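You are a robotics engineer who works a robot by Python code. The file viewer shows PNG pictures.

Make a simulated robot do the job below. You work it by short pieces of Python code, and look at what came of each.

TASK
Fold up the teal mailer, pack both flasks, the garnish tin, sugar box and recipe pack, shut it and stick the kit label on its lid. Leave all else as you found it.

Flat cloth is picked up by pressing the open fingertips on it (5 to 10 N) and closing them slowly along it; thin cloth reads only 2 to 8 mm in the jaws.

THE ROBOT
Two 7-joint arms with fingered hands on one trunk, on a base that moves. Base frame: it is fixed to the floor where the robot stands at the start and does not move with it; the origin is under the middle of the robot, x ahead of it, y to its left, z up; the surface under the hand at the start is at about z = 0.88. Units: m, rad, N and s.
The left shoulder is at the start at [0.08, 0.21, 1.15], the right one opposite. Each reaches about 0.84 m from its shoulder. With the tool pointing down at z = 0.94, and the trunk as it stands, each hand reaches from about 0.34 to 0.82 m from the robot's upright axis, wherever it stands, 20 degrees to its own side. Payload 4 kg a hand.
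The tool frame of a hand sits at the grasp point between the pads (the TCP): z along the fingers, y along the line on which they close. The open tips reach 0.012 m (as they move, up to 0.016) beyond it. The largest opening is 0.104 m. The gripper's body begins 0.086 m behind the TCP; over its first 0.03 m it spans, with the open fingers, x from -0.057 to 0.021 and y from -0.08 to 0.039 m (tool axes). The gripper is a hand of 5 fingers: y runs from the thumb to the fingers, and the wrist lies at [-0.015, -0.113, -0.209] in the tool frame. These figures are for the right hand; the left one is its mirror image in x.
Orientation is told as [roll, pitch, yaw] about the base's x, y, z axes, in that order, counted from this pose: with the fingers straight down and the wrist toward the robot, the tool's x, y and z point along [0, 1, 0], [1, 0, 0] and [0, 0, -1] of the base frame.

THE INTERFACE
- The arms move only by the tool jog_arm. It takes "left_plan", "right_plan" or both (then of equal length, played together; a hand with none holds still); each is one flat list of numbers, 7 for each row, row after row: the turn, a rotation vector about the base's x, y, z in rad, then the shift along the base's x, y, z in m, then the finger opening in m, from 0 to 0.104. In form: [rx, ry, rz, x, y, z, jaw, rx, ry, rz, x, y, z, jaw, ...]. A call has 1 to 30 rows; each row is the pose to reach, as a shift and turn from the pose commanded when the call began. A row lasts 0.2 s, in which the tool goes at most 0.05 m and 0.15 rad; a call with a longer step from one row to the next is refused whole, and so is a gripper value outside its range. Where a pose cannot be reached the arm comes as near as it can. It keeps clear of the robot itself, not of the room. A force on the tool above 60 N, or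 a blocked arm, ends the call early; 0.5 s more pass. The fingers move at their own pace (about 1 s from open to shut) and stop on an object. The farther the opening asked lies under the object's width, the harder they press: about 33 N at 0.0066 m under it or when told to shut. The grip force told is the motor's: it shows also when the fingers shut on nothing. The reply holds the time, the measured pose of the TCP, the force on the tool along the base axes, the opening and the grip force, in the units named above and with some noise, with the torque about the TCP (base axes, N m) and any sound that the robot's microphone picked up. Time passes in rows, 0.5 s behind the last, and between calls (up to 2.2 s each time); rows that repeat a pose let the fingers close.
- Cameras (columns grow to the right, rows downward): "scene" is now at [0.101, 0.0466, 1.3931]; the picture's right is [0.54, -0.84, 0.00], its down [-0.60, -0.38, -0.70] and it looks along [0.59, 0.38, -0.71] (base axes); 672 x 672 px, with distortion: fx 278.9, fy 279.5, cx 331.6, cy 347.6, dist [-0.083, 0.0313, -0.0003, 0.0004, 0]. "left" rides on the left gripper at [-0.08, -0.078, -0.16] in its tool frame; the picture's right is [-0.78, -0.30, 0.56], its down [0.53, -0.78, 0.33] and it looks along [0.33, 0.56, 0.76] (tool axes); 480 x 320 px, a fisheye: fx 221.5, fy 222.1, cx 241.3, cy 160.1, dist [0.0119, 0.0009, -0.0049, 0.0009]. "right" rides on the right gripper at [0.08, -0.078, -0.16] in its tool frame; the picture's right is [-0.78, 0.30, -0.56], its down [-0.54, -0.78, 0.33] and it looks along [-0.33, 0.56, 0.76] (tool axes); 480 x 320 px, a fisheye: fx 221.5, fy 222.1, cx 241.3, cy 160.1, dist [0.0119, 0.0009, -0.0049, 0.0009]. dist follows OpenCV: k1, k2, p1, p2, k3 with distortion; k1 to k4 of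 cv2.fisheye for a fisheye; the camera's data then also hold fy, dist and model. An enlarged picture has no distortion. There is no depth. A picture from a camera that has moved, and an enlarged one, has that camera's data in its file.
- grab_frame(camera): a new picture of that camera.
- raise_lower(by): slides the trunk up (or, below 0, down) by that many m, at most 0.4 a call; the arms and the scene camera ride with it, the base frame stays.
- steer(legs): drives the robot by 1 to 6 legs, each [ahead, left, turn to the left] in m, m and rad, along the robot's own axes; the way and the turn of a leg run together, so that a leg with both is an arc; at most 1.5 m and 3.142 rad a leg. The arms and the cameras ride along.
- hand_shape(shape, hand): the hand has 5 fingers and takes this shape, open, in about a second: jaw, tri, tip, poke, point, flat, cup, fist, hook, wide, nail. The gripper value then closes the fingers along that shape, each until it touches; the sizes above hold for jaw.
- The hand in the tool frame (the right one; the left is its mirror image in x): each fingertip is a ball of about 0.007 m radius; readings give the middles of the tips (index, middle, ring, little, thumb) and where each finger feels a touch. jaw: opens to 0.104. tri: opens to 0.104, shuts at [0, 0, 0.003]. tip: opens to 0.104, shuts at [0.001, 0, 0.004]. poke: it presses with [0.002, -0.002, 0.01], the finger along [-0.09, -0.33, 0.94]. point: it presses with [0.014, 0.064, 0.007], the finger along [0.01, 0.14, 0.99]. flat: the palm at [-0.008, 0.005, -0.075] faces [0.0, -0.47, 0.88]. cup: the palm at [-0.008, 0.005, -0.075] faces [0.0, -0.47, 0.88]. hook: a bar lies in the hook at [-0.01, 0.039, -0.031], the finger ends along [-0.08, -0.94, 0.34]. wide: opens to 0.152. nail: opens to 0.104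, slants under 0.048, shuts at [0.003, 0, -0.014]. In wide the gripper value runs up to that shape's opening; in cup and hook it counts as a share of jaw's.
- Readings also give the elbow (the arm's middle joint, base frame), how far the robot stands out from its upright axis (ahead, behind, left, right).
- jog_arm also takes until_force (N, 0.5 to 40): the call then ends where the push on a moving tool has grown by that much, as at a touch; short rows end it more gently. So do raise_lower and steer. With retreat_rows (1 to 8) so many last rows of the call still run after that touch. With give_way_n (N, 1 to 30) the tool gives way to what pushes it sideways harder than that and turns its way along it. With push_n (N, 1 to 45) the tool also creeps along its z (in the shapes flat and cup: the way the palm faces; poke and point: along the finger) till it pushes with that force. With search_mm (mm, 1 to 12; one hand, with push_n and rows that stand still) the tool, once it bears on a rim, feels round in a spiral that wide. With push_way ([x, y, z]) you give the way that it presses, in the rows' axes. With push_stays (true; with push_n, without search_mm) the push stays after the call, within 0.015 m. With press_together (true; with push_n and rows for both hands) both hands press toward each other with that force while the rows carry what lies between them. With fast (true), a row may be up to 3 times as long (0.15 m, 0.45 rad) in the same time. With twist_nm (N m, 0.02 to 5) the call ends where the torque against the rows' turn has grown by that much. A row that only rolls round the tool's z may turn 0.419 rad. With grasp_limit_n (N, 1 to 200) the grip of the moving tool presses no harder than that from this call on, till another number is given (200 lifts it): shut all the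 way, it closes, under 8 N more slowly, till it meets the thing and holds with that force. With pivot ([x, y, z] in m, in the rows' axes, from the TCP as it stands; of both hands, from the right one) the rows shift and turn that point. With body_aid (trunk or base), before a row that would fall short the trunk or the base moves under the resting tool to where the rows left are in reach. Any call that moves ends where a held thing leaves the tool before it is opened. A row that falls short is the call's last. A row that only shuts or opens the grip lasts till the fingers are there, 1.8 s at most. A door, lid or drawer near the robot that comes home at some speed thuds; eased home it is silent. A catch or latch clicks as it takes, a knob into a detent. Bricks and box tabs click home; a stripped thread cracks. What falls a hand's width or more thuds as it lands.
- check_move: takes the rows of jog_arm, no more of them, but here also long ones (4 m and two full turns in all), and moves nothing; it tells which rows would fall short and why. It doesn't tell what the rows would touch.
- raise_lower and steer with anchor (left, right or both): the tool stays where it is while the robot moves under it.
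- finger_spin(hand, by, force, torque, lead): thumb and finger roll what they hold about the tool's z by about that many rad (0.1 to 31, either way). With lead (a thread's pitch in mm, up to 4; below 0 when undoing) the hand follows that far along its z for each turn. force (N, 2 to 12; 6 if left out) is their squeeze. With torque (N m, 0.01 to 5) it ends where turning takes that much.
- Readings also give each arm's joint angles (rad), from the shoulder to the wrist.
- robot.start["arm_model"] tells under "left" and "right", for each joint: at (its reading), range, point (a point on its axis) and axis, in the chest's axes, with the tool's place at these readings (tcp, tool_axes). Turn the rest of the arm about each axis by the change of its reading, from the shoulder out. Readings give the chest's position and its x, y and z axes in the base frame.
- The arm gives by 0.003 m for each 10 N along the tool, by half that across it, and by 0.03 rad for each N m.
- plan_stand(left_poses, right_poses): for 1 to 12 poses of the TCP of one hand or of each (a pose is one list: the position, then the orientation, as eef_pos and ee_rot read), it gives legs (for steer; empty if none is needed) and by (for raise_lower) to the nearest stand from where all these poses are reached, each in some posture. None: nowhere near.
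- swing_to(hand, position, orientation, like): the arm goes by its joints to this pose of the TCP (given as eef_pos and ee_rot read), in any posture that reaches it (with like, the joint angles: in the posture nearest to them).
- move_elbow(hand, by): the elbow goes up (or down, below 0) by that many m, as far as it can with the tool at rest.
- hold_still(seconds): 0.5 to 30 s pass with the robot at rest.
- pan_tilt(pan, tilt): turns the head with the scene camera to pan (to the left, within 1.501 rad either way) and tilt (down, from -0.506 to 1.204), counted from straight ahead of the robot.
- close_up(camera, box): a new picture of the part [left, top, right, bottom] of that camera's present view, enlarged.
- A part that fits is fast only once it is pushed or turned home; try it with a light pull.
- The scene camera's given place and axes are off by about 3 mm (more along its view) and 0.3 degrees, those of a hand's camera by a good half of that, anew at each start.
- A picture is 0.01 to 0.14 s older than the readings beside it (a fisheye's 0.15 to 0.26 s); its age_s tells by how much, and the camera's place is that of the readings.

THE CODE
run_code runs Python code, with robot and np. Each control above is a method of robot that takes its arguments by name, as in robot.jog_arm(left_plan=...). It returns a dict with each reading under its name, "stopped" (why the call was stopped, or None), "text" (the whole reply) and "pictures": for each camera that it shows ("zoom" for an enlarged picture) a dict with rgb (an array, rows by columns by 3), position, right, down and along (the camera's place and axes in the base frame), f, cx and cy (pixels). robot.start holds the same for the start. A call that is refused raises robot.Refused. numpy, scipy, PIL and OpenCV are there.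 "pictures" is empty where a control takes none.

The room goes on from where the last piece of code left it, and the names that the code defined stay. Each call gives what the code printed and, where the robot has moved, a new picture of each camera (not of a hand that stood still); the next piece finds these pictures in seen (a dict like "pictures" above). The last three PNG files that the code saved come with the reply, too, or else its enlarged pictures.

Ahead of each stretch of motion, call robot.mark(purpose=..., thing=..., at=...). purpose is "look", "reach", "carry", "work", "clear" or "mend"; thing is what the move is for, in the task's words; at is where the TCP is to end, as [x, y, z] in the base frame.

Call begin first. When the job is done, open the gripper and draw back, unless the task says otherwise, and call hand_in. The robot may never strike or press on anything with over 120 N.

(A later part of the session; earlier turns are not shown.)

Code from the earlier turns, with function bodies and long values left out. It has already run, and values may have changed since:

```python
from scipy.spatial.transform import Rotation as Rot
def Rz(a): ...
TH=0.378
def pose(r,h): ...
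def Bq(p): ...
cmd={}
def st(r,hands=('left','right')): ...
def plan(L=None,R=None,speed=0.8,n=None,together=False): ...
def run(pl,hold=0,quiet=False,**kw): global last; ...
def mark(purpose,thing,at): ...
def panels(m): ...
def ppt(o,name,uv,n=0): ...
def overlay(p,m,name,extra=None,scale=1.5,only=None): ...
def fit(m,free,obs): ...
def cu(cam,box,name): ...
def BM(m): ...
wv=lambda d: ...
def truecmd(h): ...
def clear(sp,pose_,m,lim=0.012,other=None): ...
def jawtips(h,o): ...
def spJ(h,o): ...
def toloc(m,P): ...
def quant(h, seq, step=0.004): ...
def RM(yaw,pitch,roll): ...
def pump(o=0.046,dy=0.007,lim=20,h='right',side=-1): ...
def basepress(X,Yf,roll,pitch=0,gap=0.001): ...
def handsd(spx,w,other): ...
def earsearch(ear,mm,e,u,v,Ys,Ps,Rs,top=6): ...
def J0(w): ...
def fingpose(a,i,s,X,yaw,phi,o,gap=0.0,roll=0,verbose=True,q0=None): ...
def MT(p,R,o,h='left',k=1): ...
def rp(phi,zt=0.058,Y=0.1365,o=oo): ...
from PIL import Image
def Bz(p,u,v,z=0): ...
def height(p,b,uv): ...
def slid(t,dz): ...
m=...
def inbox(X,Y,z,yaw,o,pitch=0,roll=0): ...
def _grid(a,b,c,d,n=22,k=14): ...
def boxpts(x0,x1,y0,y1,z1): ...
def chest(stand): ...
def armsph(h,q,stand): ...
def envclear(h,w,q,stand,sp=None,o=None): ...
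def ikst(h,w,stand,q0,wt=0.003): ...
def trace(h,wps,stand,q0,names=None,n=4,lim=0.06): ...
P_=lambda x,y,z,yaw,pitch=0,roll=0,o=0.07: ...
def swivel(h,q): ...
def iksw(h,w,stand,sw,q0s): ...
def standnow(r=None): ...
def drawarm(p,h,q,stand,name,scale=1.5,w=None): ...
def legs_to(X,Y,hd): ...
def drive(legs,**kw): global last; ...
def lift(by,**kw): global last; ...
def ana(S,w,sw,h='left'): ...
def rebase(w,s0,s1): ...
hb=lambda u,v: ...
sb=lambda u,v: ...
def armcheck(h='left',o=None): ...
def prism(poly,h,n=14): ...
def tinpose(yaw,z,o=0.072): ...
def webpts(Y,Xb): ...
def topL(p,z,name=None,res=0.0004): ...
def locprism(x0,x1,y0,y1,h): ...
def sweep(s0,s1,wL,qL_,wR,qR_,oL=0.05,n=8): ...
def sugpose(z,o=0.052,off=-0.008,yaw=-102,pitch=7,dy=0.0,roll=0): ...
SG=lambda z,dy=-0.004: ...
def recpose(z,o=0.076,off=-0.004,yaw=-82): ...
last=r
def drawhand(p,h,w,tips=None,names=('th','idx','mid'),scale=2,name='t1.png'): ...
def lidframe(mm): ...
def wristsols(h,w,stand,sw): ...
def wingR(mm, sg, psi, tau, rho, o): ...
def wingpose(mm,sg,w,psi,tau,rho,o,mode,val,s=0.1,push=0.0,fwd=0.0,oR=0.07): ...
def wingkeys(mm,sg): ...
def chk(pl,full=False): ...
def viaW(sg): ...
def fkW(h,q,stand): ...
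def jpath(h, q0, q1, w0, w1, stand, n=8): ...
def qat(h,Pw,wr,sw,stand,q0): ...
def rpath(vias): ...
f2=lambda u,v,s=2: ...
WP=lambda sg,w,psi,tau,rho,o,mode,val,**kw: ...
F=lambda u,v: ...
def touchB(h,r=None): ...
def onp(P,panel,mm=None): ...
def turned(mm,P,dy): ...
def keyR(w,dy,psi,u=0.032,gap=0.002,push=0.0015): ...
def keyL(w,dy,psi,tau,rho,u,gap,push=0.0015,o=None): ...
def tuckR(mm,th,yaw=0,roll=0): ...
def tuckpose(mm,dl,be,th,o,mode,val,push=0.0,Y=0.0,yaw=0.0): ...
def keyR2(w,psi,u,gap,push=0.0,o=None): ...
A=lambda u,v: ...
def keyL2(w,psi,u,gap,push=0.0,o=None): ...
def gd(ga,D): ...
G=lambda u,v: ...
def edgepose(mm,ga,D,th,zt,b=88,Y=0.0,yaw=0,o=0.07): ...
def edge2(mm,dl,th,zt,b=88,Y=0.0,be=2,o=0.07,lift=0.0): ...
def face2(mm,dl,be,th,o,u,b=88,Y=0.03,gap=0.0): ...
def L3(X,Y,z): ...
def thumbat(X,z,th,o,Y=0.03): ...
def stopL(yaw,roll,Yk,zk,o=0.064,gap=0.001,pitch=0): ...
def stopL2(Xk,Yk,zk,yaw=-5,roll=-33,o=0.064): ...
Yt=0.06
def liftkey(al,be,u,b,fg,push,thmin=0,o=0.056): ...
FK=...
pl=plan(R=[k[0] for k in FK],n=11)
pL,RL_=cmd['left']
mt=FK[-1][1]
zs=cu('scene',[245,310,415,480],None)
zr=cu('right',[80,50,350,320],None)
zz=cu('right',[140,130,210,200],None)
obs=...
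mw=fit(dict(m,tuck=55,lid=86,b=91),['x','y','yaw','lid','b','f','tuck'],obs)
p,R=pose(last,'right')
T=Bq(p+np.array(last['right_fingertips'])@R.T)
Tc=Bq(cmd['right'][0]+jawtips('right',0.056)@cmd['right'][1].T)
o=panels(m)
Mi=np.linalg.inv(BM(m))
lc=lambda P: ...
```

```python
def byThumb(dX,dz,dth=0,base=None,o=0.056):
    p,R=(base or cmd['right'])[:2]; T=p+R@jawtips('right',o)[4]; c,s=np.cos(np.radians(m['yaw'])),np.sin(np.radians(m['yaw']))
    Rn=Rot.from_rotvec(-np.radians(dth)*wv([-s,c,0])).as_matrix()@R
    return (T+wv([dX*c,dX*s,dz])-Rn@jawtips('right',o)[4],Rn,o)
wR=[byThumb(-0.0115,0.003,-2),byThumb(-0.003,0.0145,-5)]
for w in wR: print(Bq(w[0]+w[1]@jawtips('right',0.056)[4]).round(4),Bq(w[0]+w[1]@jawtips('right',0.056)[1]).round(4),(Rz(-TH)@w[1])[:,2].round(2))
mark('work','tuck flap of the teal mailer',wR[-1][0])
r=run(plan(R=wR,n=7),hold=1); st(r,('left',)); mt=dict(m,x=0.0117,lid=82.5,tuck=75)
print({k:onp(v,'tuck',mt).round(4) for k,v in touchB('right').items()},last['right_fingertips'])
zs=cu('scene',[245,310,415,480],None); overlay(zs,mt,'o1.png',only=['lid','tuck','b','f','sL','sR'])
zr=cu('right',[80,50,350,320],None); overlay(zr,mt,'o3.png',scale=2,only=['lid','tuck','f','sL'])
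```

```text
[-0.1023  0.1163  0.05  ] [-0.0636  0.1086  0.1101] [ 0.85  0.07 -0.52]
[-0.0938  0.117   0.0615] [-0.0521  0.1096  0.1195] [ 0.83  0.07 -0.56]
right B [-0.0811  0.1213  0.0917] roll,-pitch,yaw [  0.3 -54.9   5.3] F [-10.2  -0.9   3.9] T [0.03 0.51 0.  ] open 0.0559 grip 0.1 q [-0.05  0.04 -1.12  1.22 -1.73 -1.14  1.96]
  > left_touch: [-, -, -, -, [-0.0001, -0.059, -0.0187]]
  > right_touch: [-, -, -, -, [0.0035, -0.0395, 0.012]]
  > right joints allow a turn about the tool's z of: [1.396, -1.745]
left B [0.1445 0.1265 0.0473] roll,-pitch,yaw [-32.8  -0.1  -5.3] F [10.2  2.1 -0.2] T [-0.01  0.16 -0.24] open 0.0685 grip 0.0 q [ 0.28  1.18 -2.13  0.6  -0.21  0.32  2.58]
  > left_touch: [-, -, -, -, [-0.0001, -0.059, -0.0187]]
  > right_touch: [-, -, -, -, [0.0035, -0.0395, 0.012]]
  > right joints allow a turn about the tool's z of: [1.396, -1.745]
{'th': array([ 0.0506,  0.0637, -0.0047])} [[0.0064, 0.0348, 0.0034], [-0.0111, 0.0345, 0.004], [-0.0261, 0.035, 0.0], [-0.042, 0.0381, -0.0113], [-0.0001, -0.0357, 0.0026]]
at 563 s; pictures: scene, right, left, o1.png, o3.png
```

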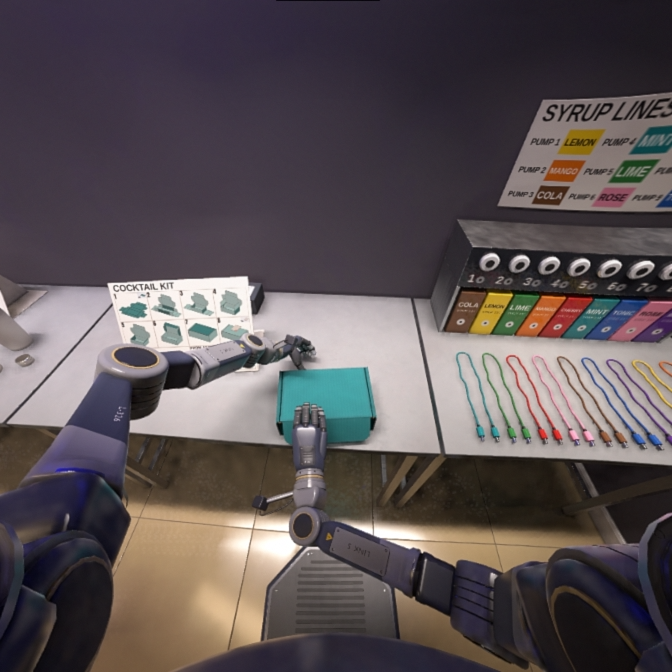

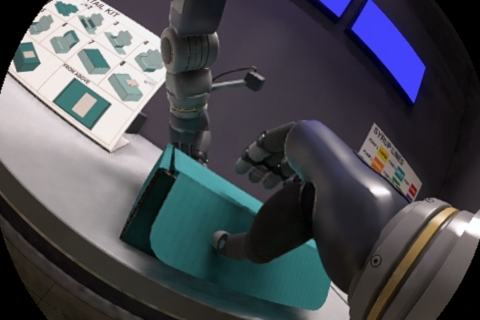

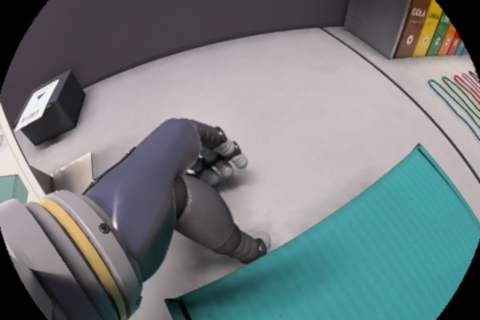

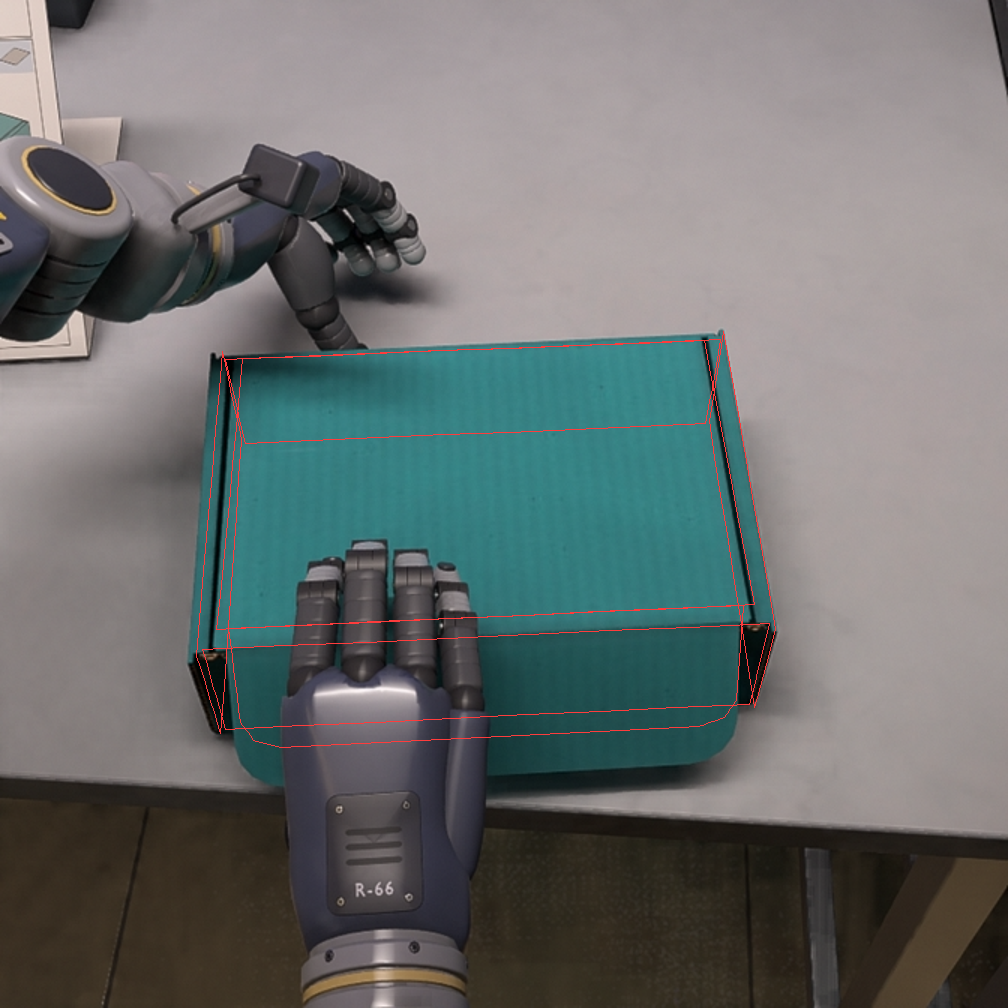

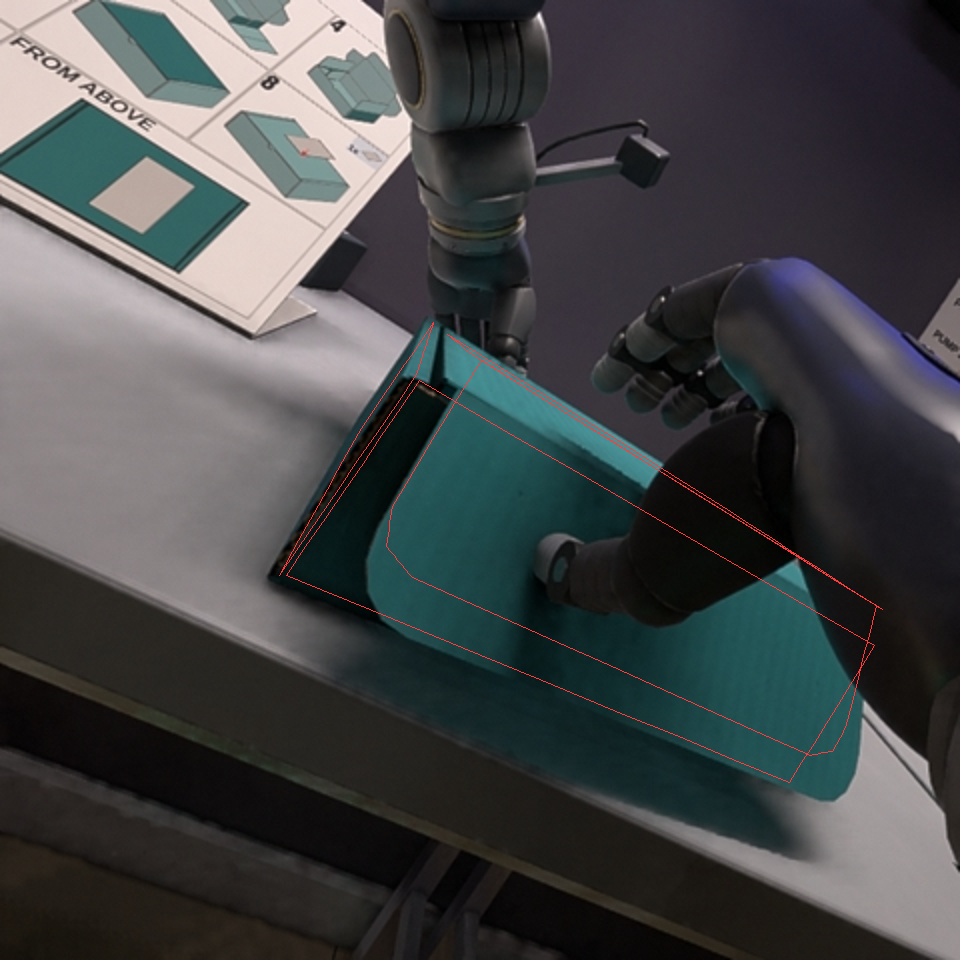

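```python
zs=cu('scene',[245,310,415,480],None); Image.fromarray(zs['rgb']).resize((1008,1008),Image.BICUBIC).save('z1.png')
zr=cu('right',[80,50,350,320],None); Image.fromarray(zr['rgb']).resize((960,960),Image.BICUBIC).save('z2.png')
zz=cu('right',[190,205,270,285],None); Image.fromarray(np.clip((np.array(Image.fromarray(zz['rgb']).resize((960,960),Image.BICUBIC))/255.)**0.6*255,0,255).astype('uint8')).save('z3.png')
```

```text
at 563 s; pictures: z1.png, z2.png, z3.png
```

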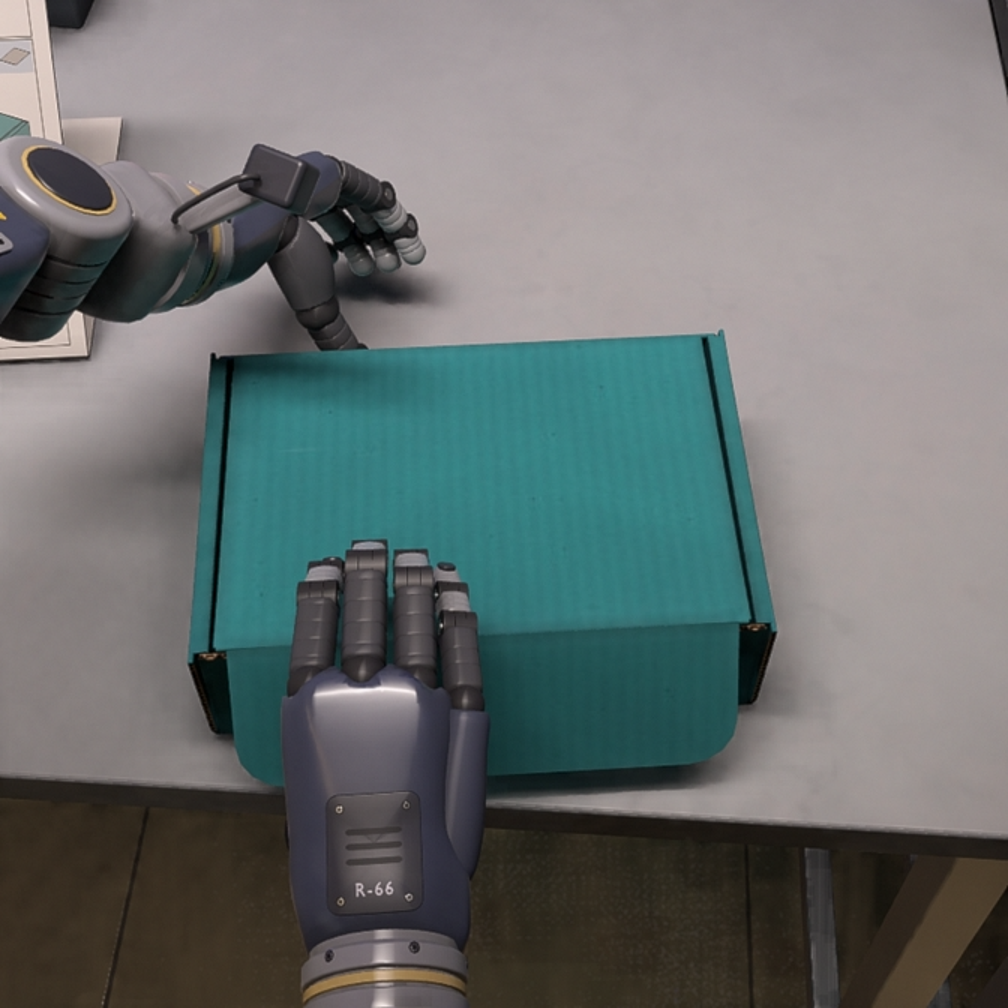

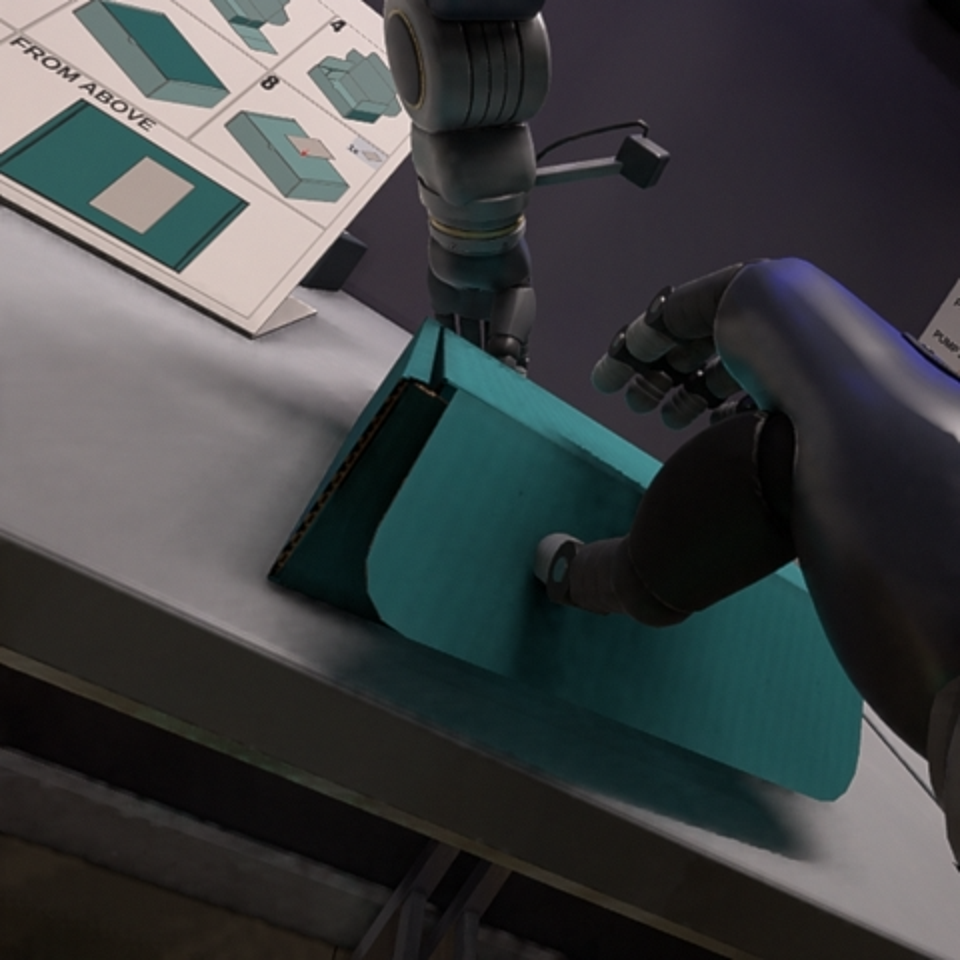

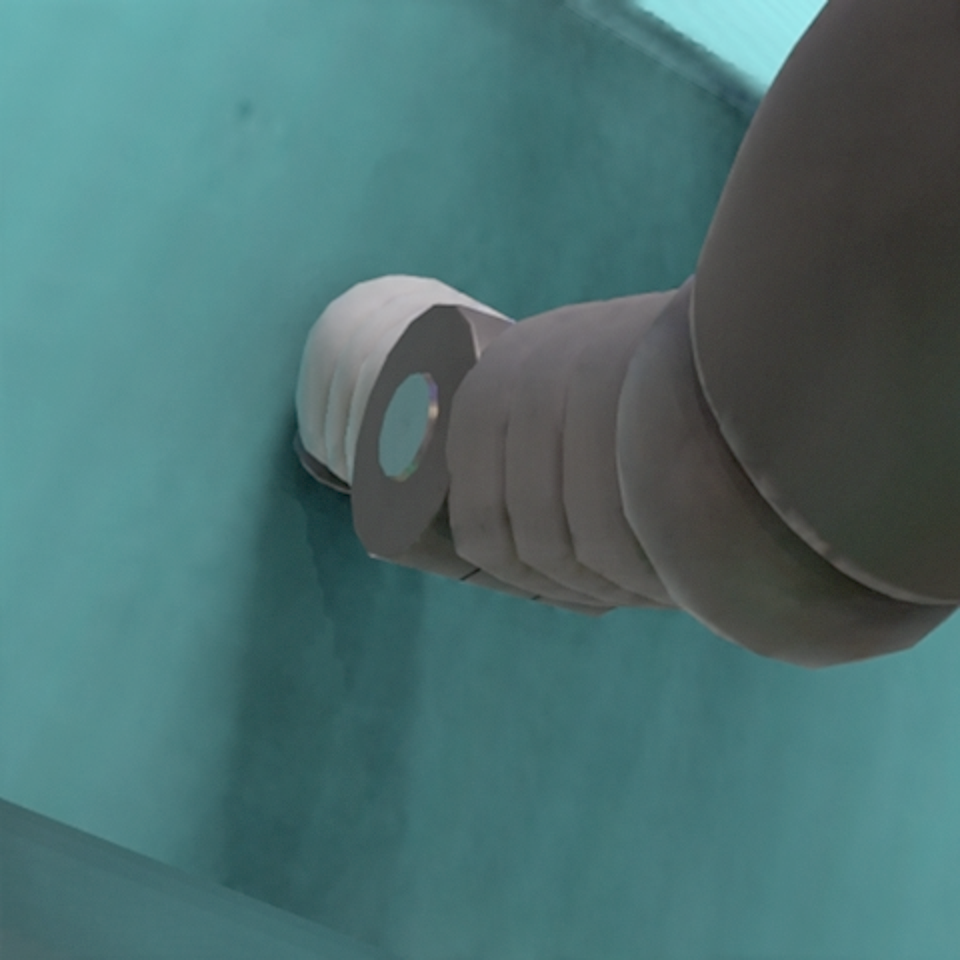

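```python
obs=[(zs,'lid',1,F(213,649)),(zs,'lid',2,F(750,623)),(zs,'f',1,F(772,629)),(zs,'f',2,F(194,657)),(zs,'b',1,F(216,357)),(zs,'b',2,F(720,336)),(zs,'tuck',4,F(694,764)),(zs,'tuck',3,F(272,784)),(zr,'tuck',3,G(408,642)),(zr,'tuck',4,G(822,800)),(zr,'f',3,G(274,578)),(zr,'tuck',0,G(455,390))]
mw=fit(dict(m),['x','y','yaw','lid','b','tuck'],obs); m.update(mw)
p,R=pose(last,'right'); T=Bq(p+np.array(last['right_fingertips'])@R.T); Tc=Bq(cmd['right'][0]+jawtips('right',0.056)@cmd['right'][1].T)
q=onp(T[4],'tuck'); qc=onp(Tc[4],'tuck'); print('thumb',q.round(4),'cmd',qc.round(4),{k:onp(v,'tuck').round(4) for k,v in touchB('right').items()})
Yt=float(qc[1]); al0=90-(m['lid']+m['b']-90); print('alpha',al0)
# actual centre sits 0.0105 off the mid-plane on the nail, 0.008 on the pad; keep about 7.5 N
def key(al,be,th,o,u,n,b=None): return face2(m,90-al,be,th,o,u,b=b or m['b'],gap=-n-0.0095,Y=Yt)
n1=qc[2]-0.003
RK=[key(al0,m['tuck'],46,0.07,0.040,n1),key(al0,m['tuck'],34,0.08,0.041,n1+0.001),key(al0,m['tuck'],25,0.085,0.040,n1+0.0025)]
for wp,mm in RK:
    T=Bq(wp[0]+jawtips('right',wp[2])@wp[1].T); print(Bq(wp[0]).round(4),'thumb',T[4].round(4),onp(T[4],'tuck').round(4),'mid',onp(T[1],'lid').round(4),clear(spJ('right',wp[2]),wp[:2],mm,other=(spJ('left',0.064),cmd['left'])))
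```

```text
{'x': 0.0083, 'y': 0.0707, 'yaw': 5.3786, 'lid': 89.9787, 'b': 89.3212, 'tuck': 56.2839} res [ 3.  -0.5 -1.7 -1.8 -3.6 -0.3  3.   1.1  3.   2.7 -3.   1.8  3.   0.5  4.4  2.9 -8.1 -7.3  0.9  0.4  2.2  1.2 -0.   1.2]
thumb [ 0.034   0.0587 -0.009 ] cmd [ 0.0305  0.0557 -0.0049] {'th': array([0.0379, 0.0623, 0.0003])}
alpha 0.700099999999992
[-0.0736  0.1189  0.0879] thumb [-0.1016  0.1163  0.0554] [ 0.04    0.0557 -0.0079] mid [ 0.1273  0.0447 -0.0318] tuck:thT -2
[-0.063   0.1199  0.0827] thumb [-0.1014  0.1163  0.054 ] [ 0.041   0.0557 -0.0069] mid [ 0.1074  0.0447 -0.0224] tuck:thT -3
[-0.0549  0.1207  0.0773] thumb [-0.0996  0.1165  0.054 ] [ 0.04    0.0557 -0.0054] mid [ 0.0938  0.0447 -0.0115] lid:midT 1 tuck:thT -5
at 563 s; pictures: none, as the robot has not moved
```

```python
RK=[key(al0,m['tuck'],46,0.07,0.038,-0.0075),key(al0,m['tuck'],35,0.082,0.041,-0.0062),key(al0,m['tuck'],26.5,0.088,0.040,-0.0045)]
pl=plan(R=[k[0] for k in RK],n=7); seq=quant('right',pl['right']); seq[-1]=RK[-1][0]; print([round(w[2],3) for w in seq])
mark('mend','tuck flap of the teal mailer',seq[-1][0])
r=run({'right':seq},hold=1); st(r,('left',))
print({k:onp(v,'tuck').round(4) for k,v in touchB('right').items()},last['right_fingertips'])
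zs=cu('scene',[245,310,415,480],None); overlay(zs,m,'o1.png',only=['lid','tuck','b','f','sL','sR'])
zr=cu('right',[80,50,350,320],None); overlay(zr,m,'o3.png',scale=2,only=['lid','tuck','f','sL'])
```

```text
[0.056, 0.066, 0.073, 0.078, 0.083, 0.083, 0.088]
right B [-0.0557  0.1208  0.0801] roll,-pitch,yaw [  0.1 -25.8   5.4] F [-5.5 -0.5  5.3] T [-0.08  0.39  0.02] open 0.0899 grip 0.1 q [-0.02  0.2  -1.07  1.46 -0.86 -1.08  1.31]
  > left_touch: [-, -, -, -, [-0.0007, -0.0611, -0.0174]]
  > right_touch: [-, -, -, -, [0.0002, -0.0543, 0.0061]]
  > right joints allow a turn about the tool's z of: [2.094, -4.538]
left B [0.1433 0.1257 0.0456] roll,-pitch,yaw [-32.8   0.1  -5.3] F [7.5 0.4 0.8] T [-0.03  0.17 -0.14] open 0.0695 grip 0.1 q [ 0.29  1.18 -2.14  0.61 -0.21  0.32  2.59]
  > left_touch: [-, -, -, -, [-0.0007, -0.0611, -0.0174]]
  > right_touch: [-, -, -, -, [0.0002, -0.0543, 0.0061]]
  > right joints allow a turn about the tool's z of: [2.094, -4.538]
{'th': array([ 0.0437,  0.0561, -0.0055])} [[0.0062, 0.0513, 0.0036], [-0.0112, 0.0509, 0.0034], [-0.0278, 0.0517, 0.0001], [-0.042, 0.0482, -0.0154], [-0.0012, -0.057, 0.002]]
at 565 s; pictures: scene, right, o1.png, o3.png
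```

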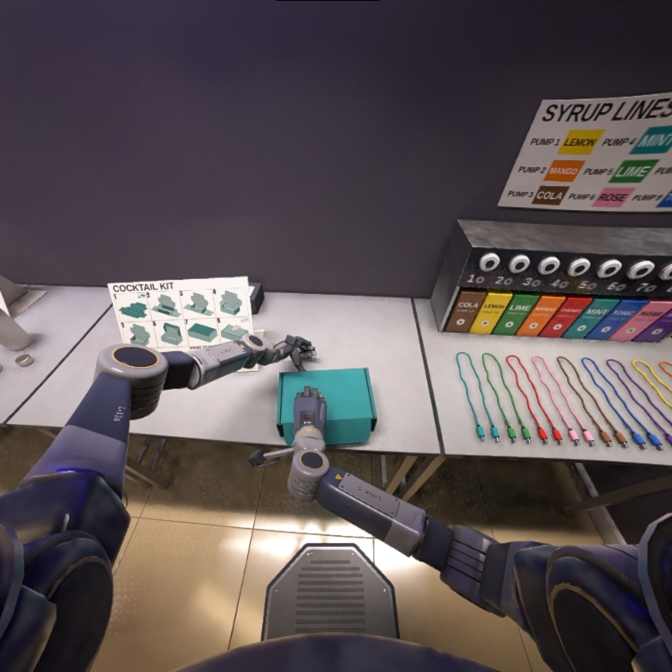

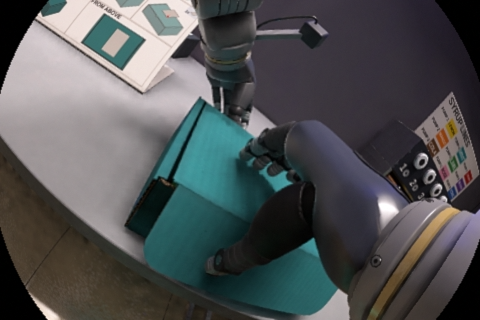

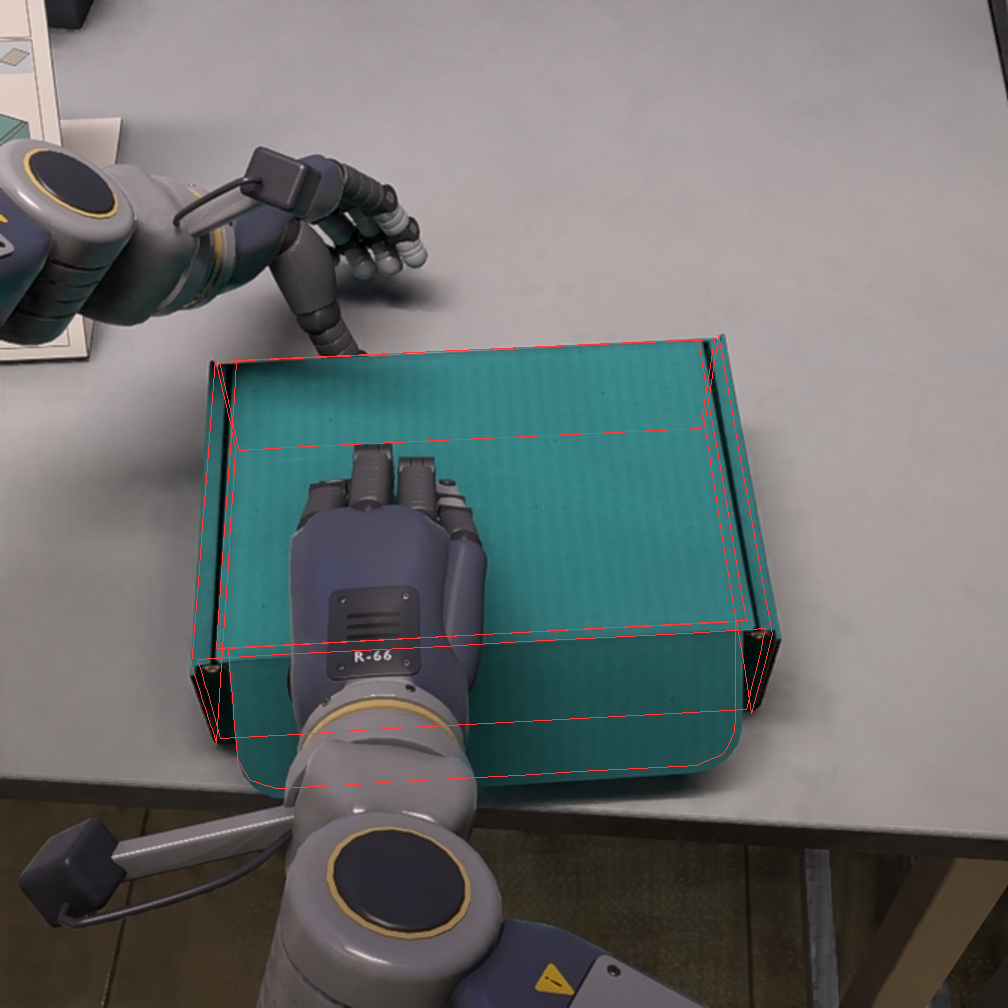

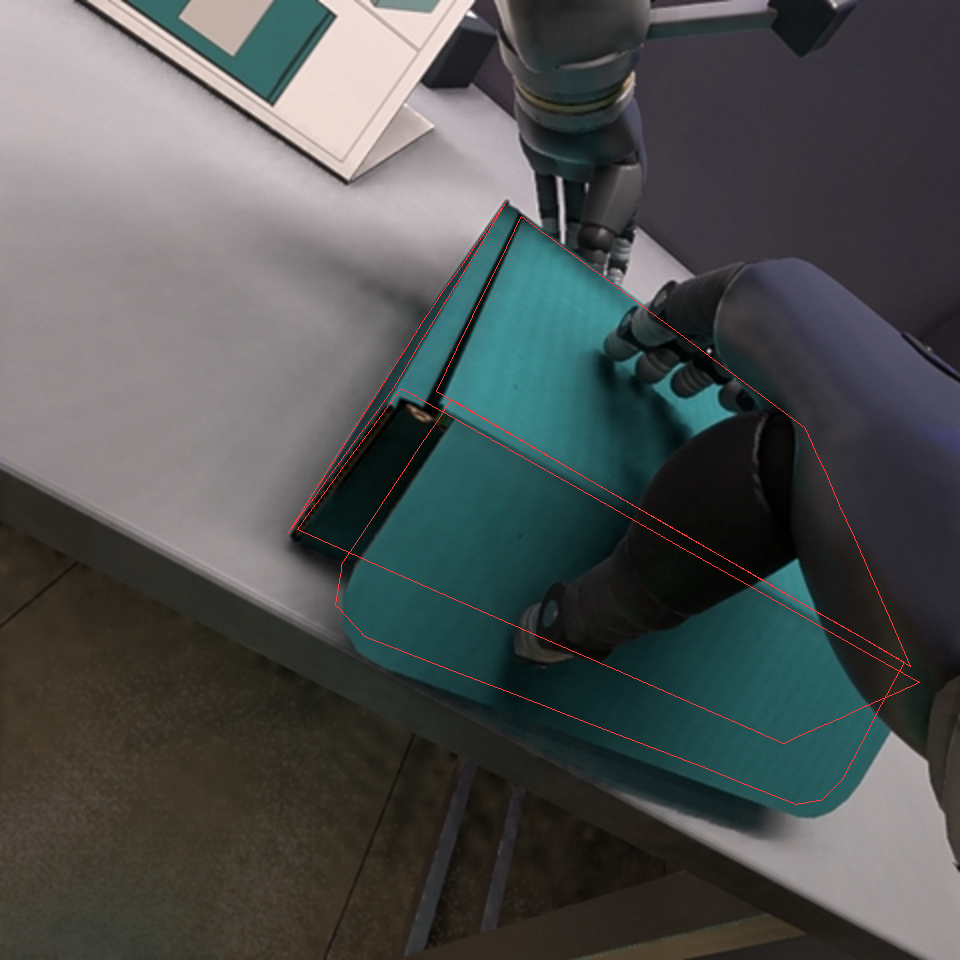

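```python
wR=[byThumb(0.013,0.019,0,o=0.088)]
mark('work','tuck flap of the teal mailer',wR[-1][0])
r=run(plan(R=wR,n=6),hold=1); st(r,('left',)); mt=dict(m,x=0.006,lid=84,tuck=72)
print({k:onp(v,'tuck',mt).round(4) for k,v in touchB('right').items()},last['right_fingertips'])
zs=cu('scene',[245,310,415,480],None); overlay(zs,mt,'o1.png',only=['lid','tuck','b','f','sL','sR'])
zr=cu('right',[80,50,350,320],None); overlay(zr,mt,'o3.png',scale=2,only=['lid','tuck','f','sL'])
```

```text
right B [-0.0452  0.1239  0.0942] roll,-pitch,yaw [  0.1 -25.4   5.5] F [-10.3  -0.8   0.5] T [-0.01  0.35 -0.04] open 0.0876 grip 0.0 q [-0.04  0.24 -1.05  1.48 -0.8  -1.11  1.26]
  > left_touch: [-, -, -, -, [0.0008, -0.0587, -0.0173]]
  > right_touch: [-, -, -, -, [0.0005, -0.0513, 0.0075]]
  > right joints allow a turn about the tool's z of: [2.094, -4.538]
left B [0.1447 0.1266 0.0443] roll,-pitch,yaw [-32.7  -0.2  -5.2] F [10.6  1.5 -2.5] T [-0.04  0.03 -0.2 ] open 0.0685 grip 0.1 q [ 0.29  1.18 -2.13  0.61 -0.21  0.32  2.58]
  > left_touch: [-, -, -, -, [0.0008, -0.0587, -0.0173]]
  > right_touch: [-, -, -, -, [0.0005, -0.0513, 0.0075]]
  > right joints allow a turn about the tool's z of: [2.094, -4.538]
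{'th': array([0.0377, 0.0582, 0.0018])} [[0.0062, 0.0513, 0.0036], [-0.0112, 0.0509, 0.0034], [-0.0278, 0.0517, 0.0001], [-0.042, 0.0504, -0.0156], [0.0008, -0.0538, 0.0014]]
at 567 s; pictures: scene, right, o1.png, o3.png
```

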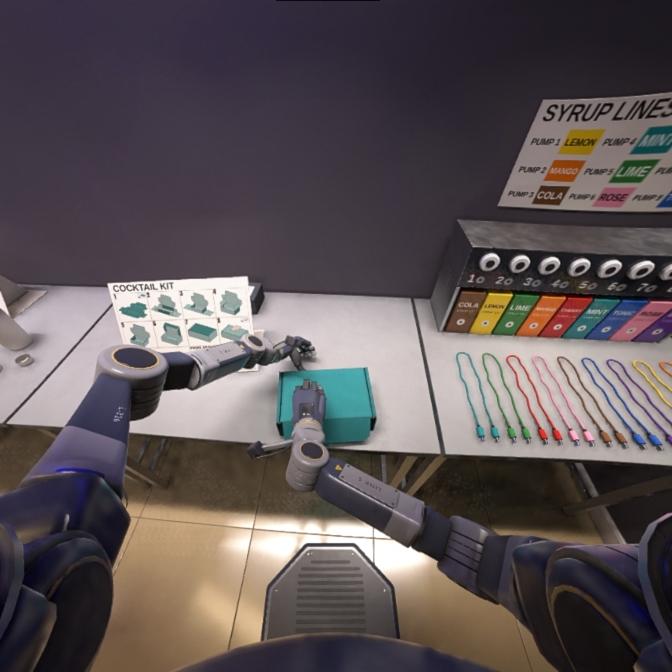

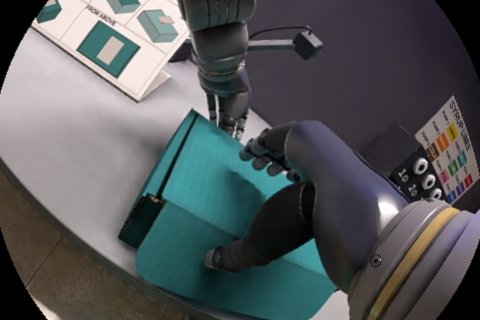

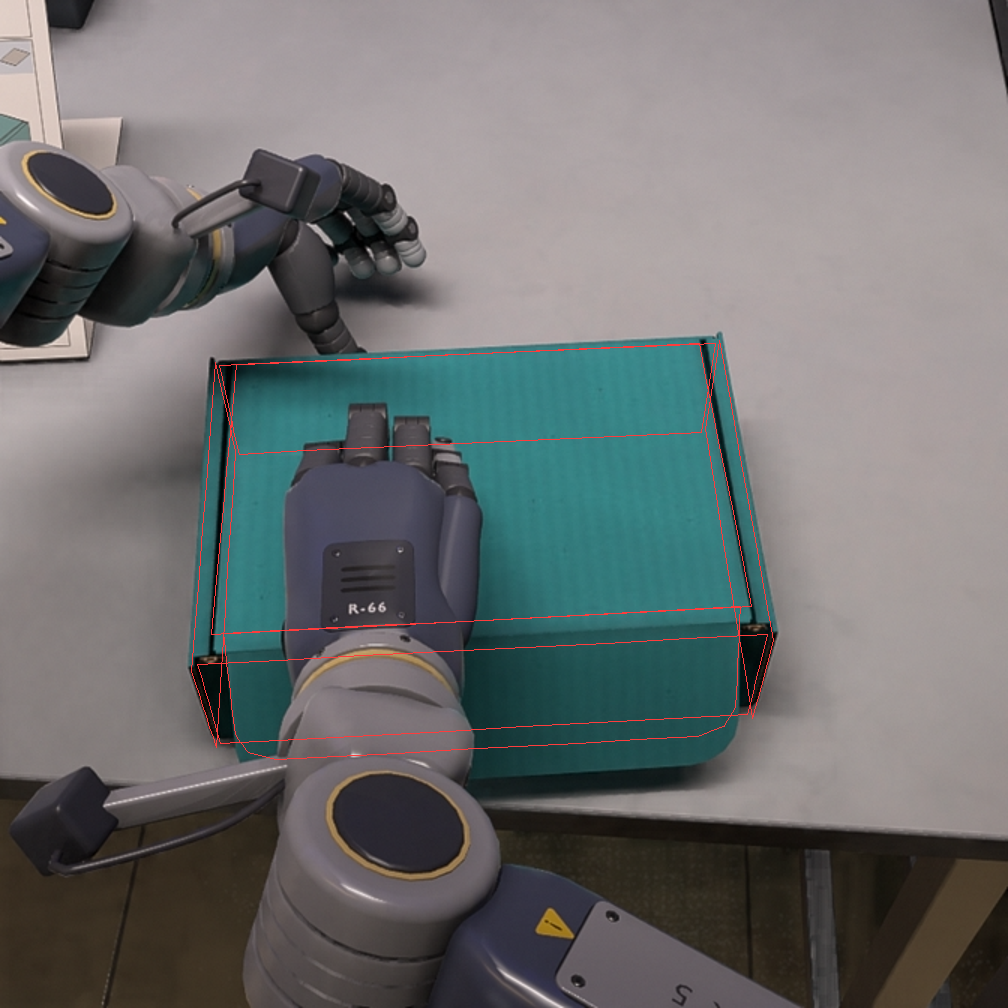

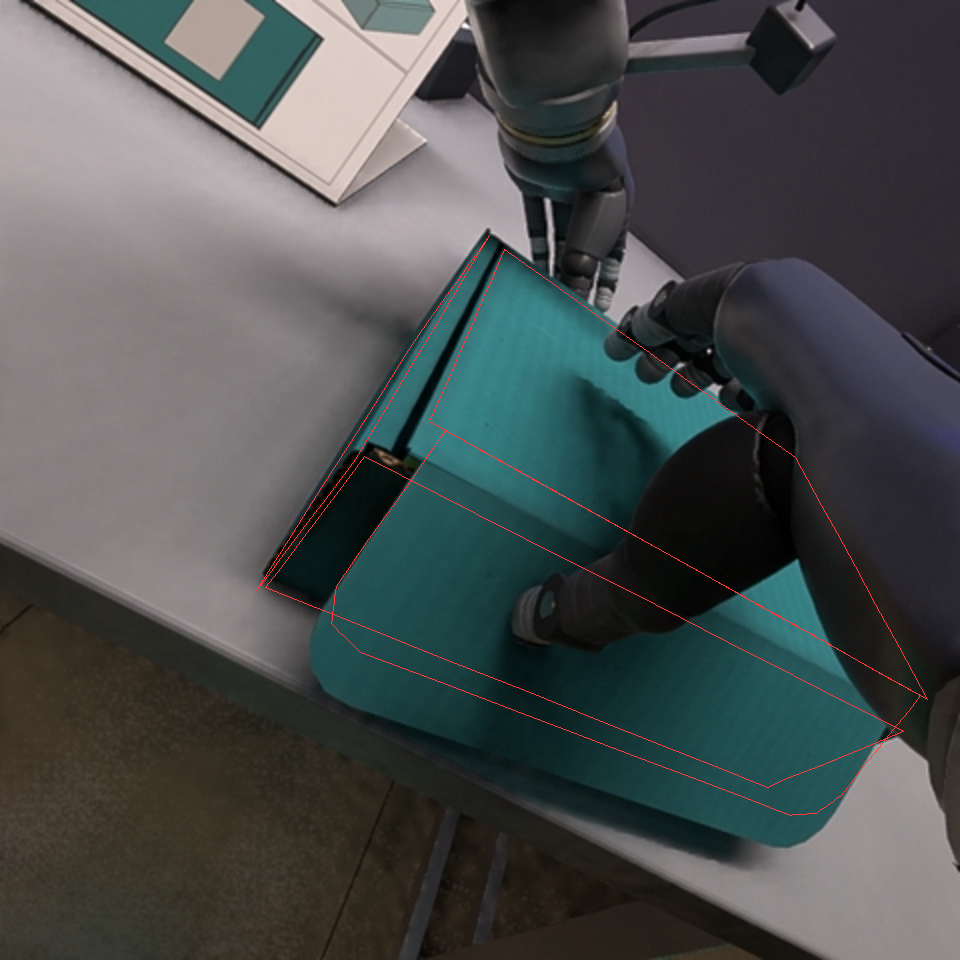

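```python
zs=cu('scene',[245,310,415,480],None); Image.fromarray(zs['rgb']).resize((1008,1008),Image.BICUBIC).save('z1.png')
zr=cu('right',[80,50,350,320],None); Image.fromarray(zr['rgb']).resize((960,960),Image.BICUBIC).save('z2.png')
```

```text
at 567 s; pictures: z1.png, z2.png
```

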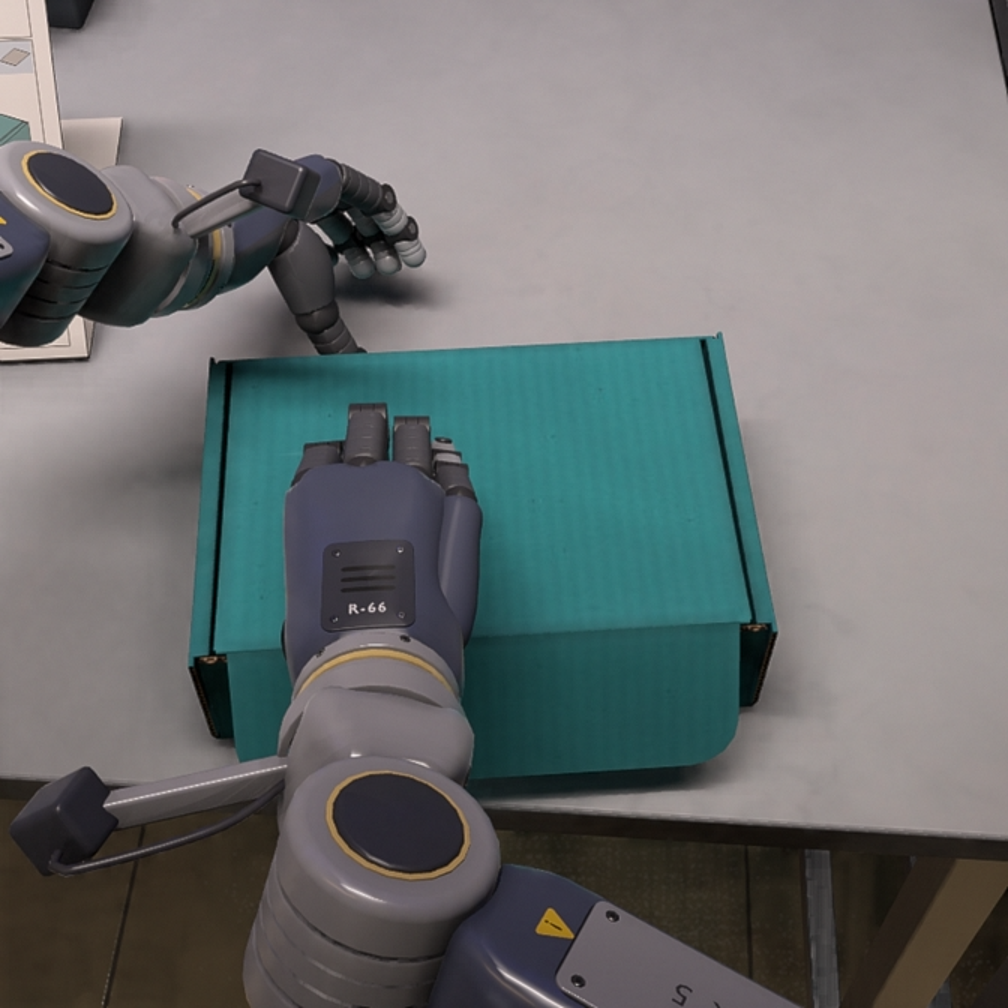

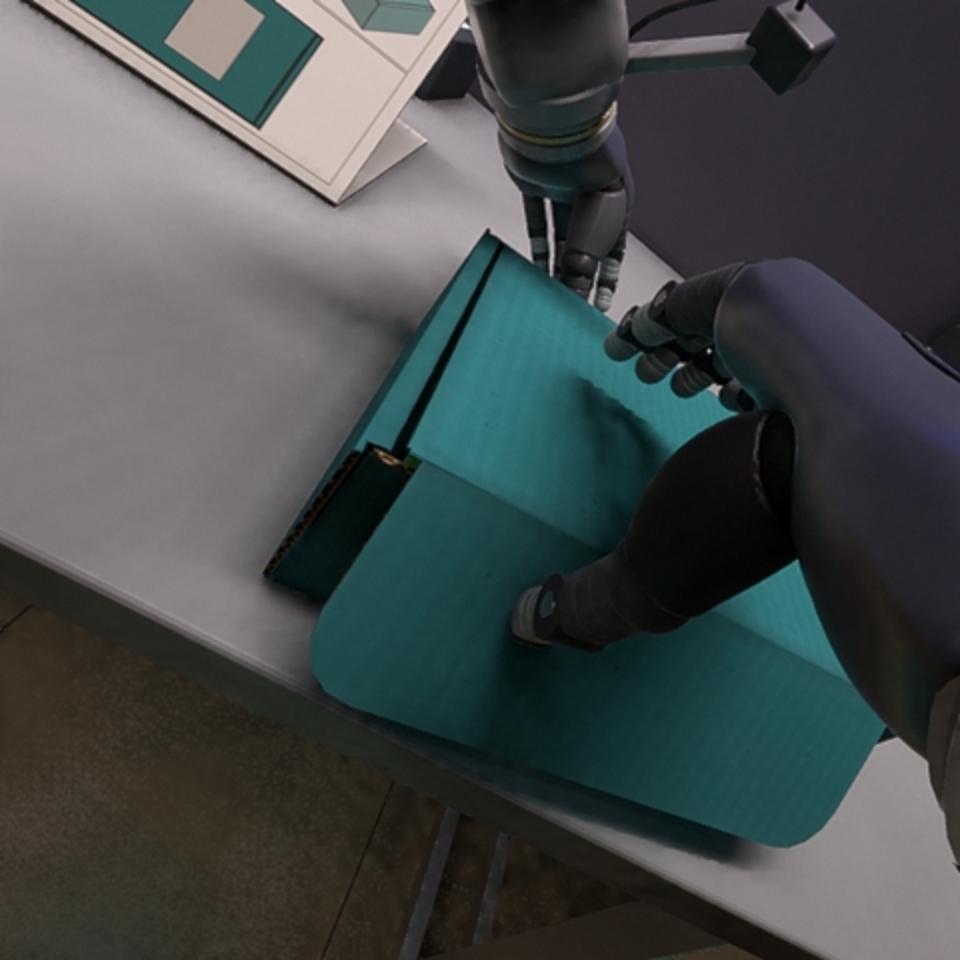

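```python
obs=[(zs,'lid',1,F(213,651)),(zs,'lid',2,F(751,623)),(zs,'f',1,F(773,629)),(zs,'f',2,F(194,660)),(zs,'b',1,F(215,361)),(zs,'b',2,F(718,338)),(zs,'tuck',4,F(695,764)),(zr,'tuck',3,G(350,708)),(zr,'tuck',4,G(782,847)),(zr,'f',3,G(267,576)),(zr,'tuck',0,G(420,461))]
mw=fit(dict(m),['x','y','yaw','lid','b','tuck'],obs); m.update(mw)
overlay(zr,m,'o3.png',scale=2,only=['lid','tuck','f','sL'])
def thumbs(o=0.088):
    p,R=pose(last,'right'); T=Bq(p+np.array(last['right_fingertips'])@R.T); Tc=Bq(cmd['right'][0]+jawtips('right',o)@cmd['right'][1].T)
    print('thumb',onp(T[4],'tuck').round(4),T[4].round(4),'cmd',onp(Tc[4],'tuck').round(4),Tc[4].round(4),{k:onp(v,'tuck').round(4) for k,v in touchB('right').items()},'mid',onp(T[1],'lid').round(4),'alpha %.1f'%(180-m['lid']-m['b']))
    return T,Tc
T,Tc=thumbs()
print('edge',ppt(panels(m),'tuck',(0.071,0.057)).round(4))
```

```text
{'x': 0.0088, 'y': 0.0709, 'yaw': 5.6594, 'lid': 87.8411, 'b': 90.51, 'tuck': 57.7163} res [ 2.7 -0.6 -1.4 -2.2 -4.1 -1.   3.3  0.   2.8  2.5 -2.1  1.6  3.4  0.  -7.2 -3.6 -0.3  1.6  1.9  3.3  1.7 -0.5]
thumb [ 0.0244  0.059  -0.0063] [-0.0931  0.1201  0.0698] cmd [ 0.0184  0.056  -0.0021] [-0.0859  0.1178  0.0725] {'th': array([0.0254, 0.0587, 0.0002])} mid [ 0.0823  0.0468 -0.0286] alpha 1.6
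edge [-0.1135  0.1161  0.0276]
at 567 s; pictures: o3.png
```

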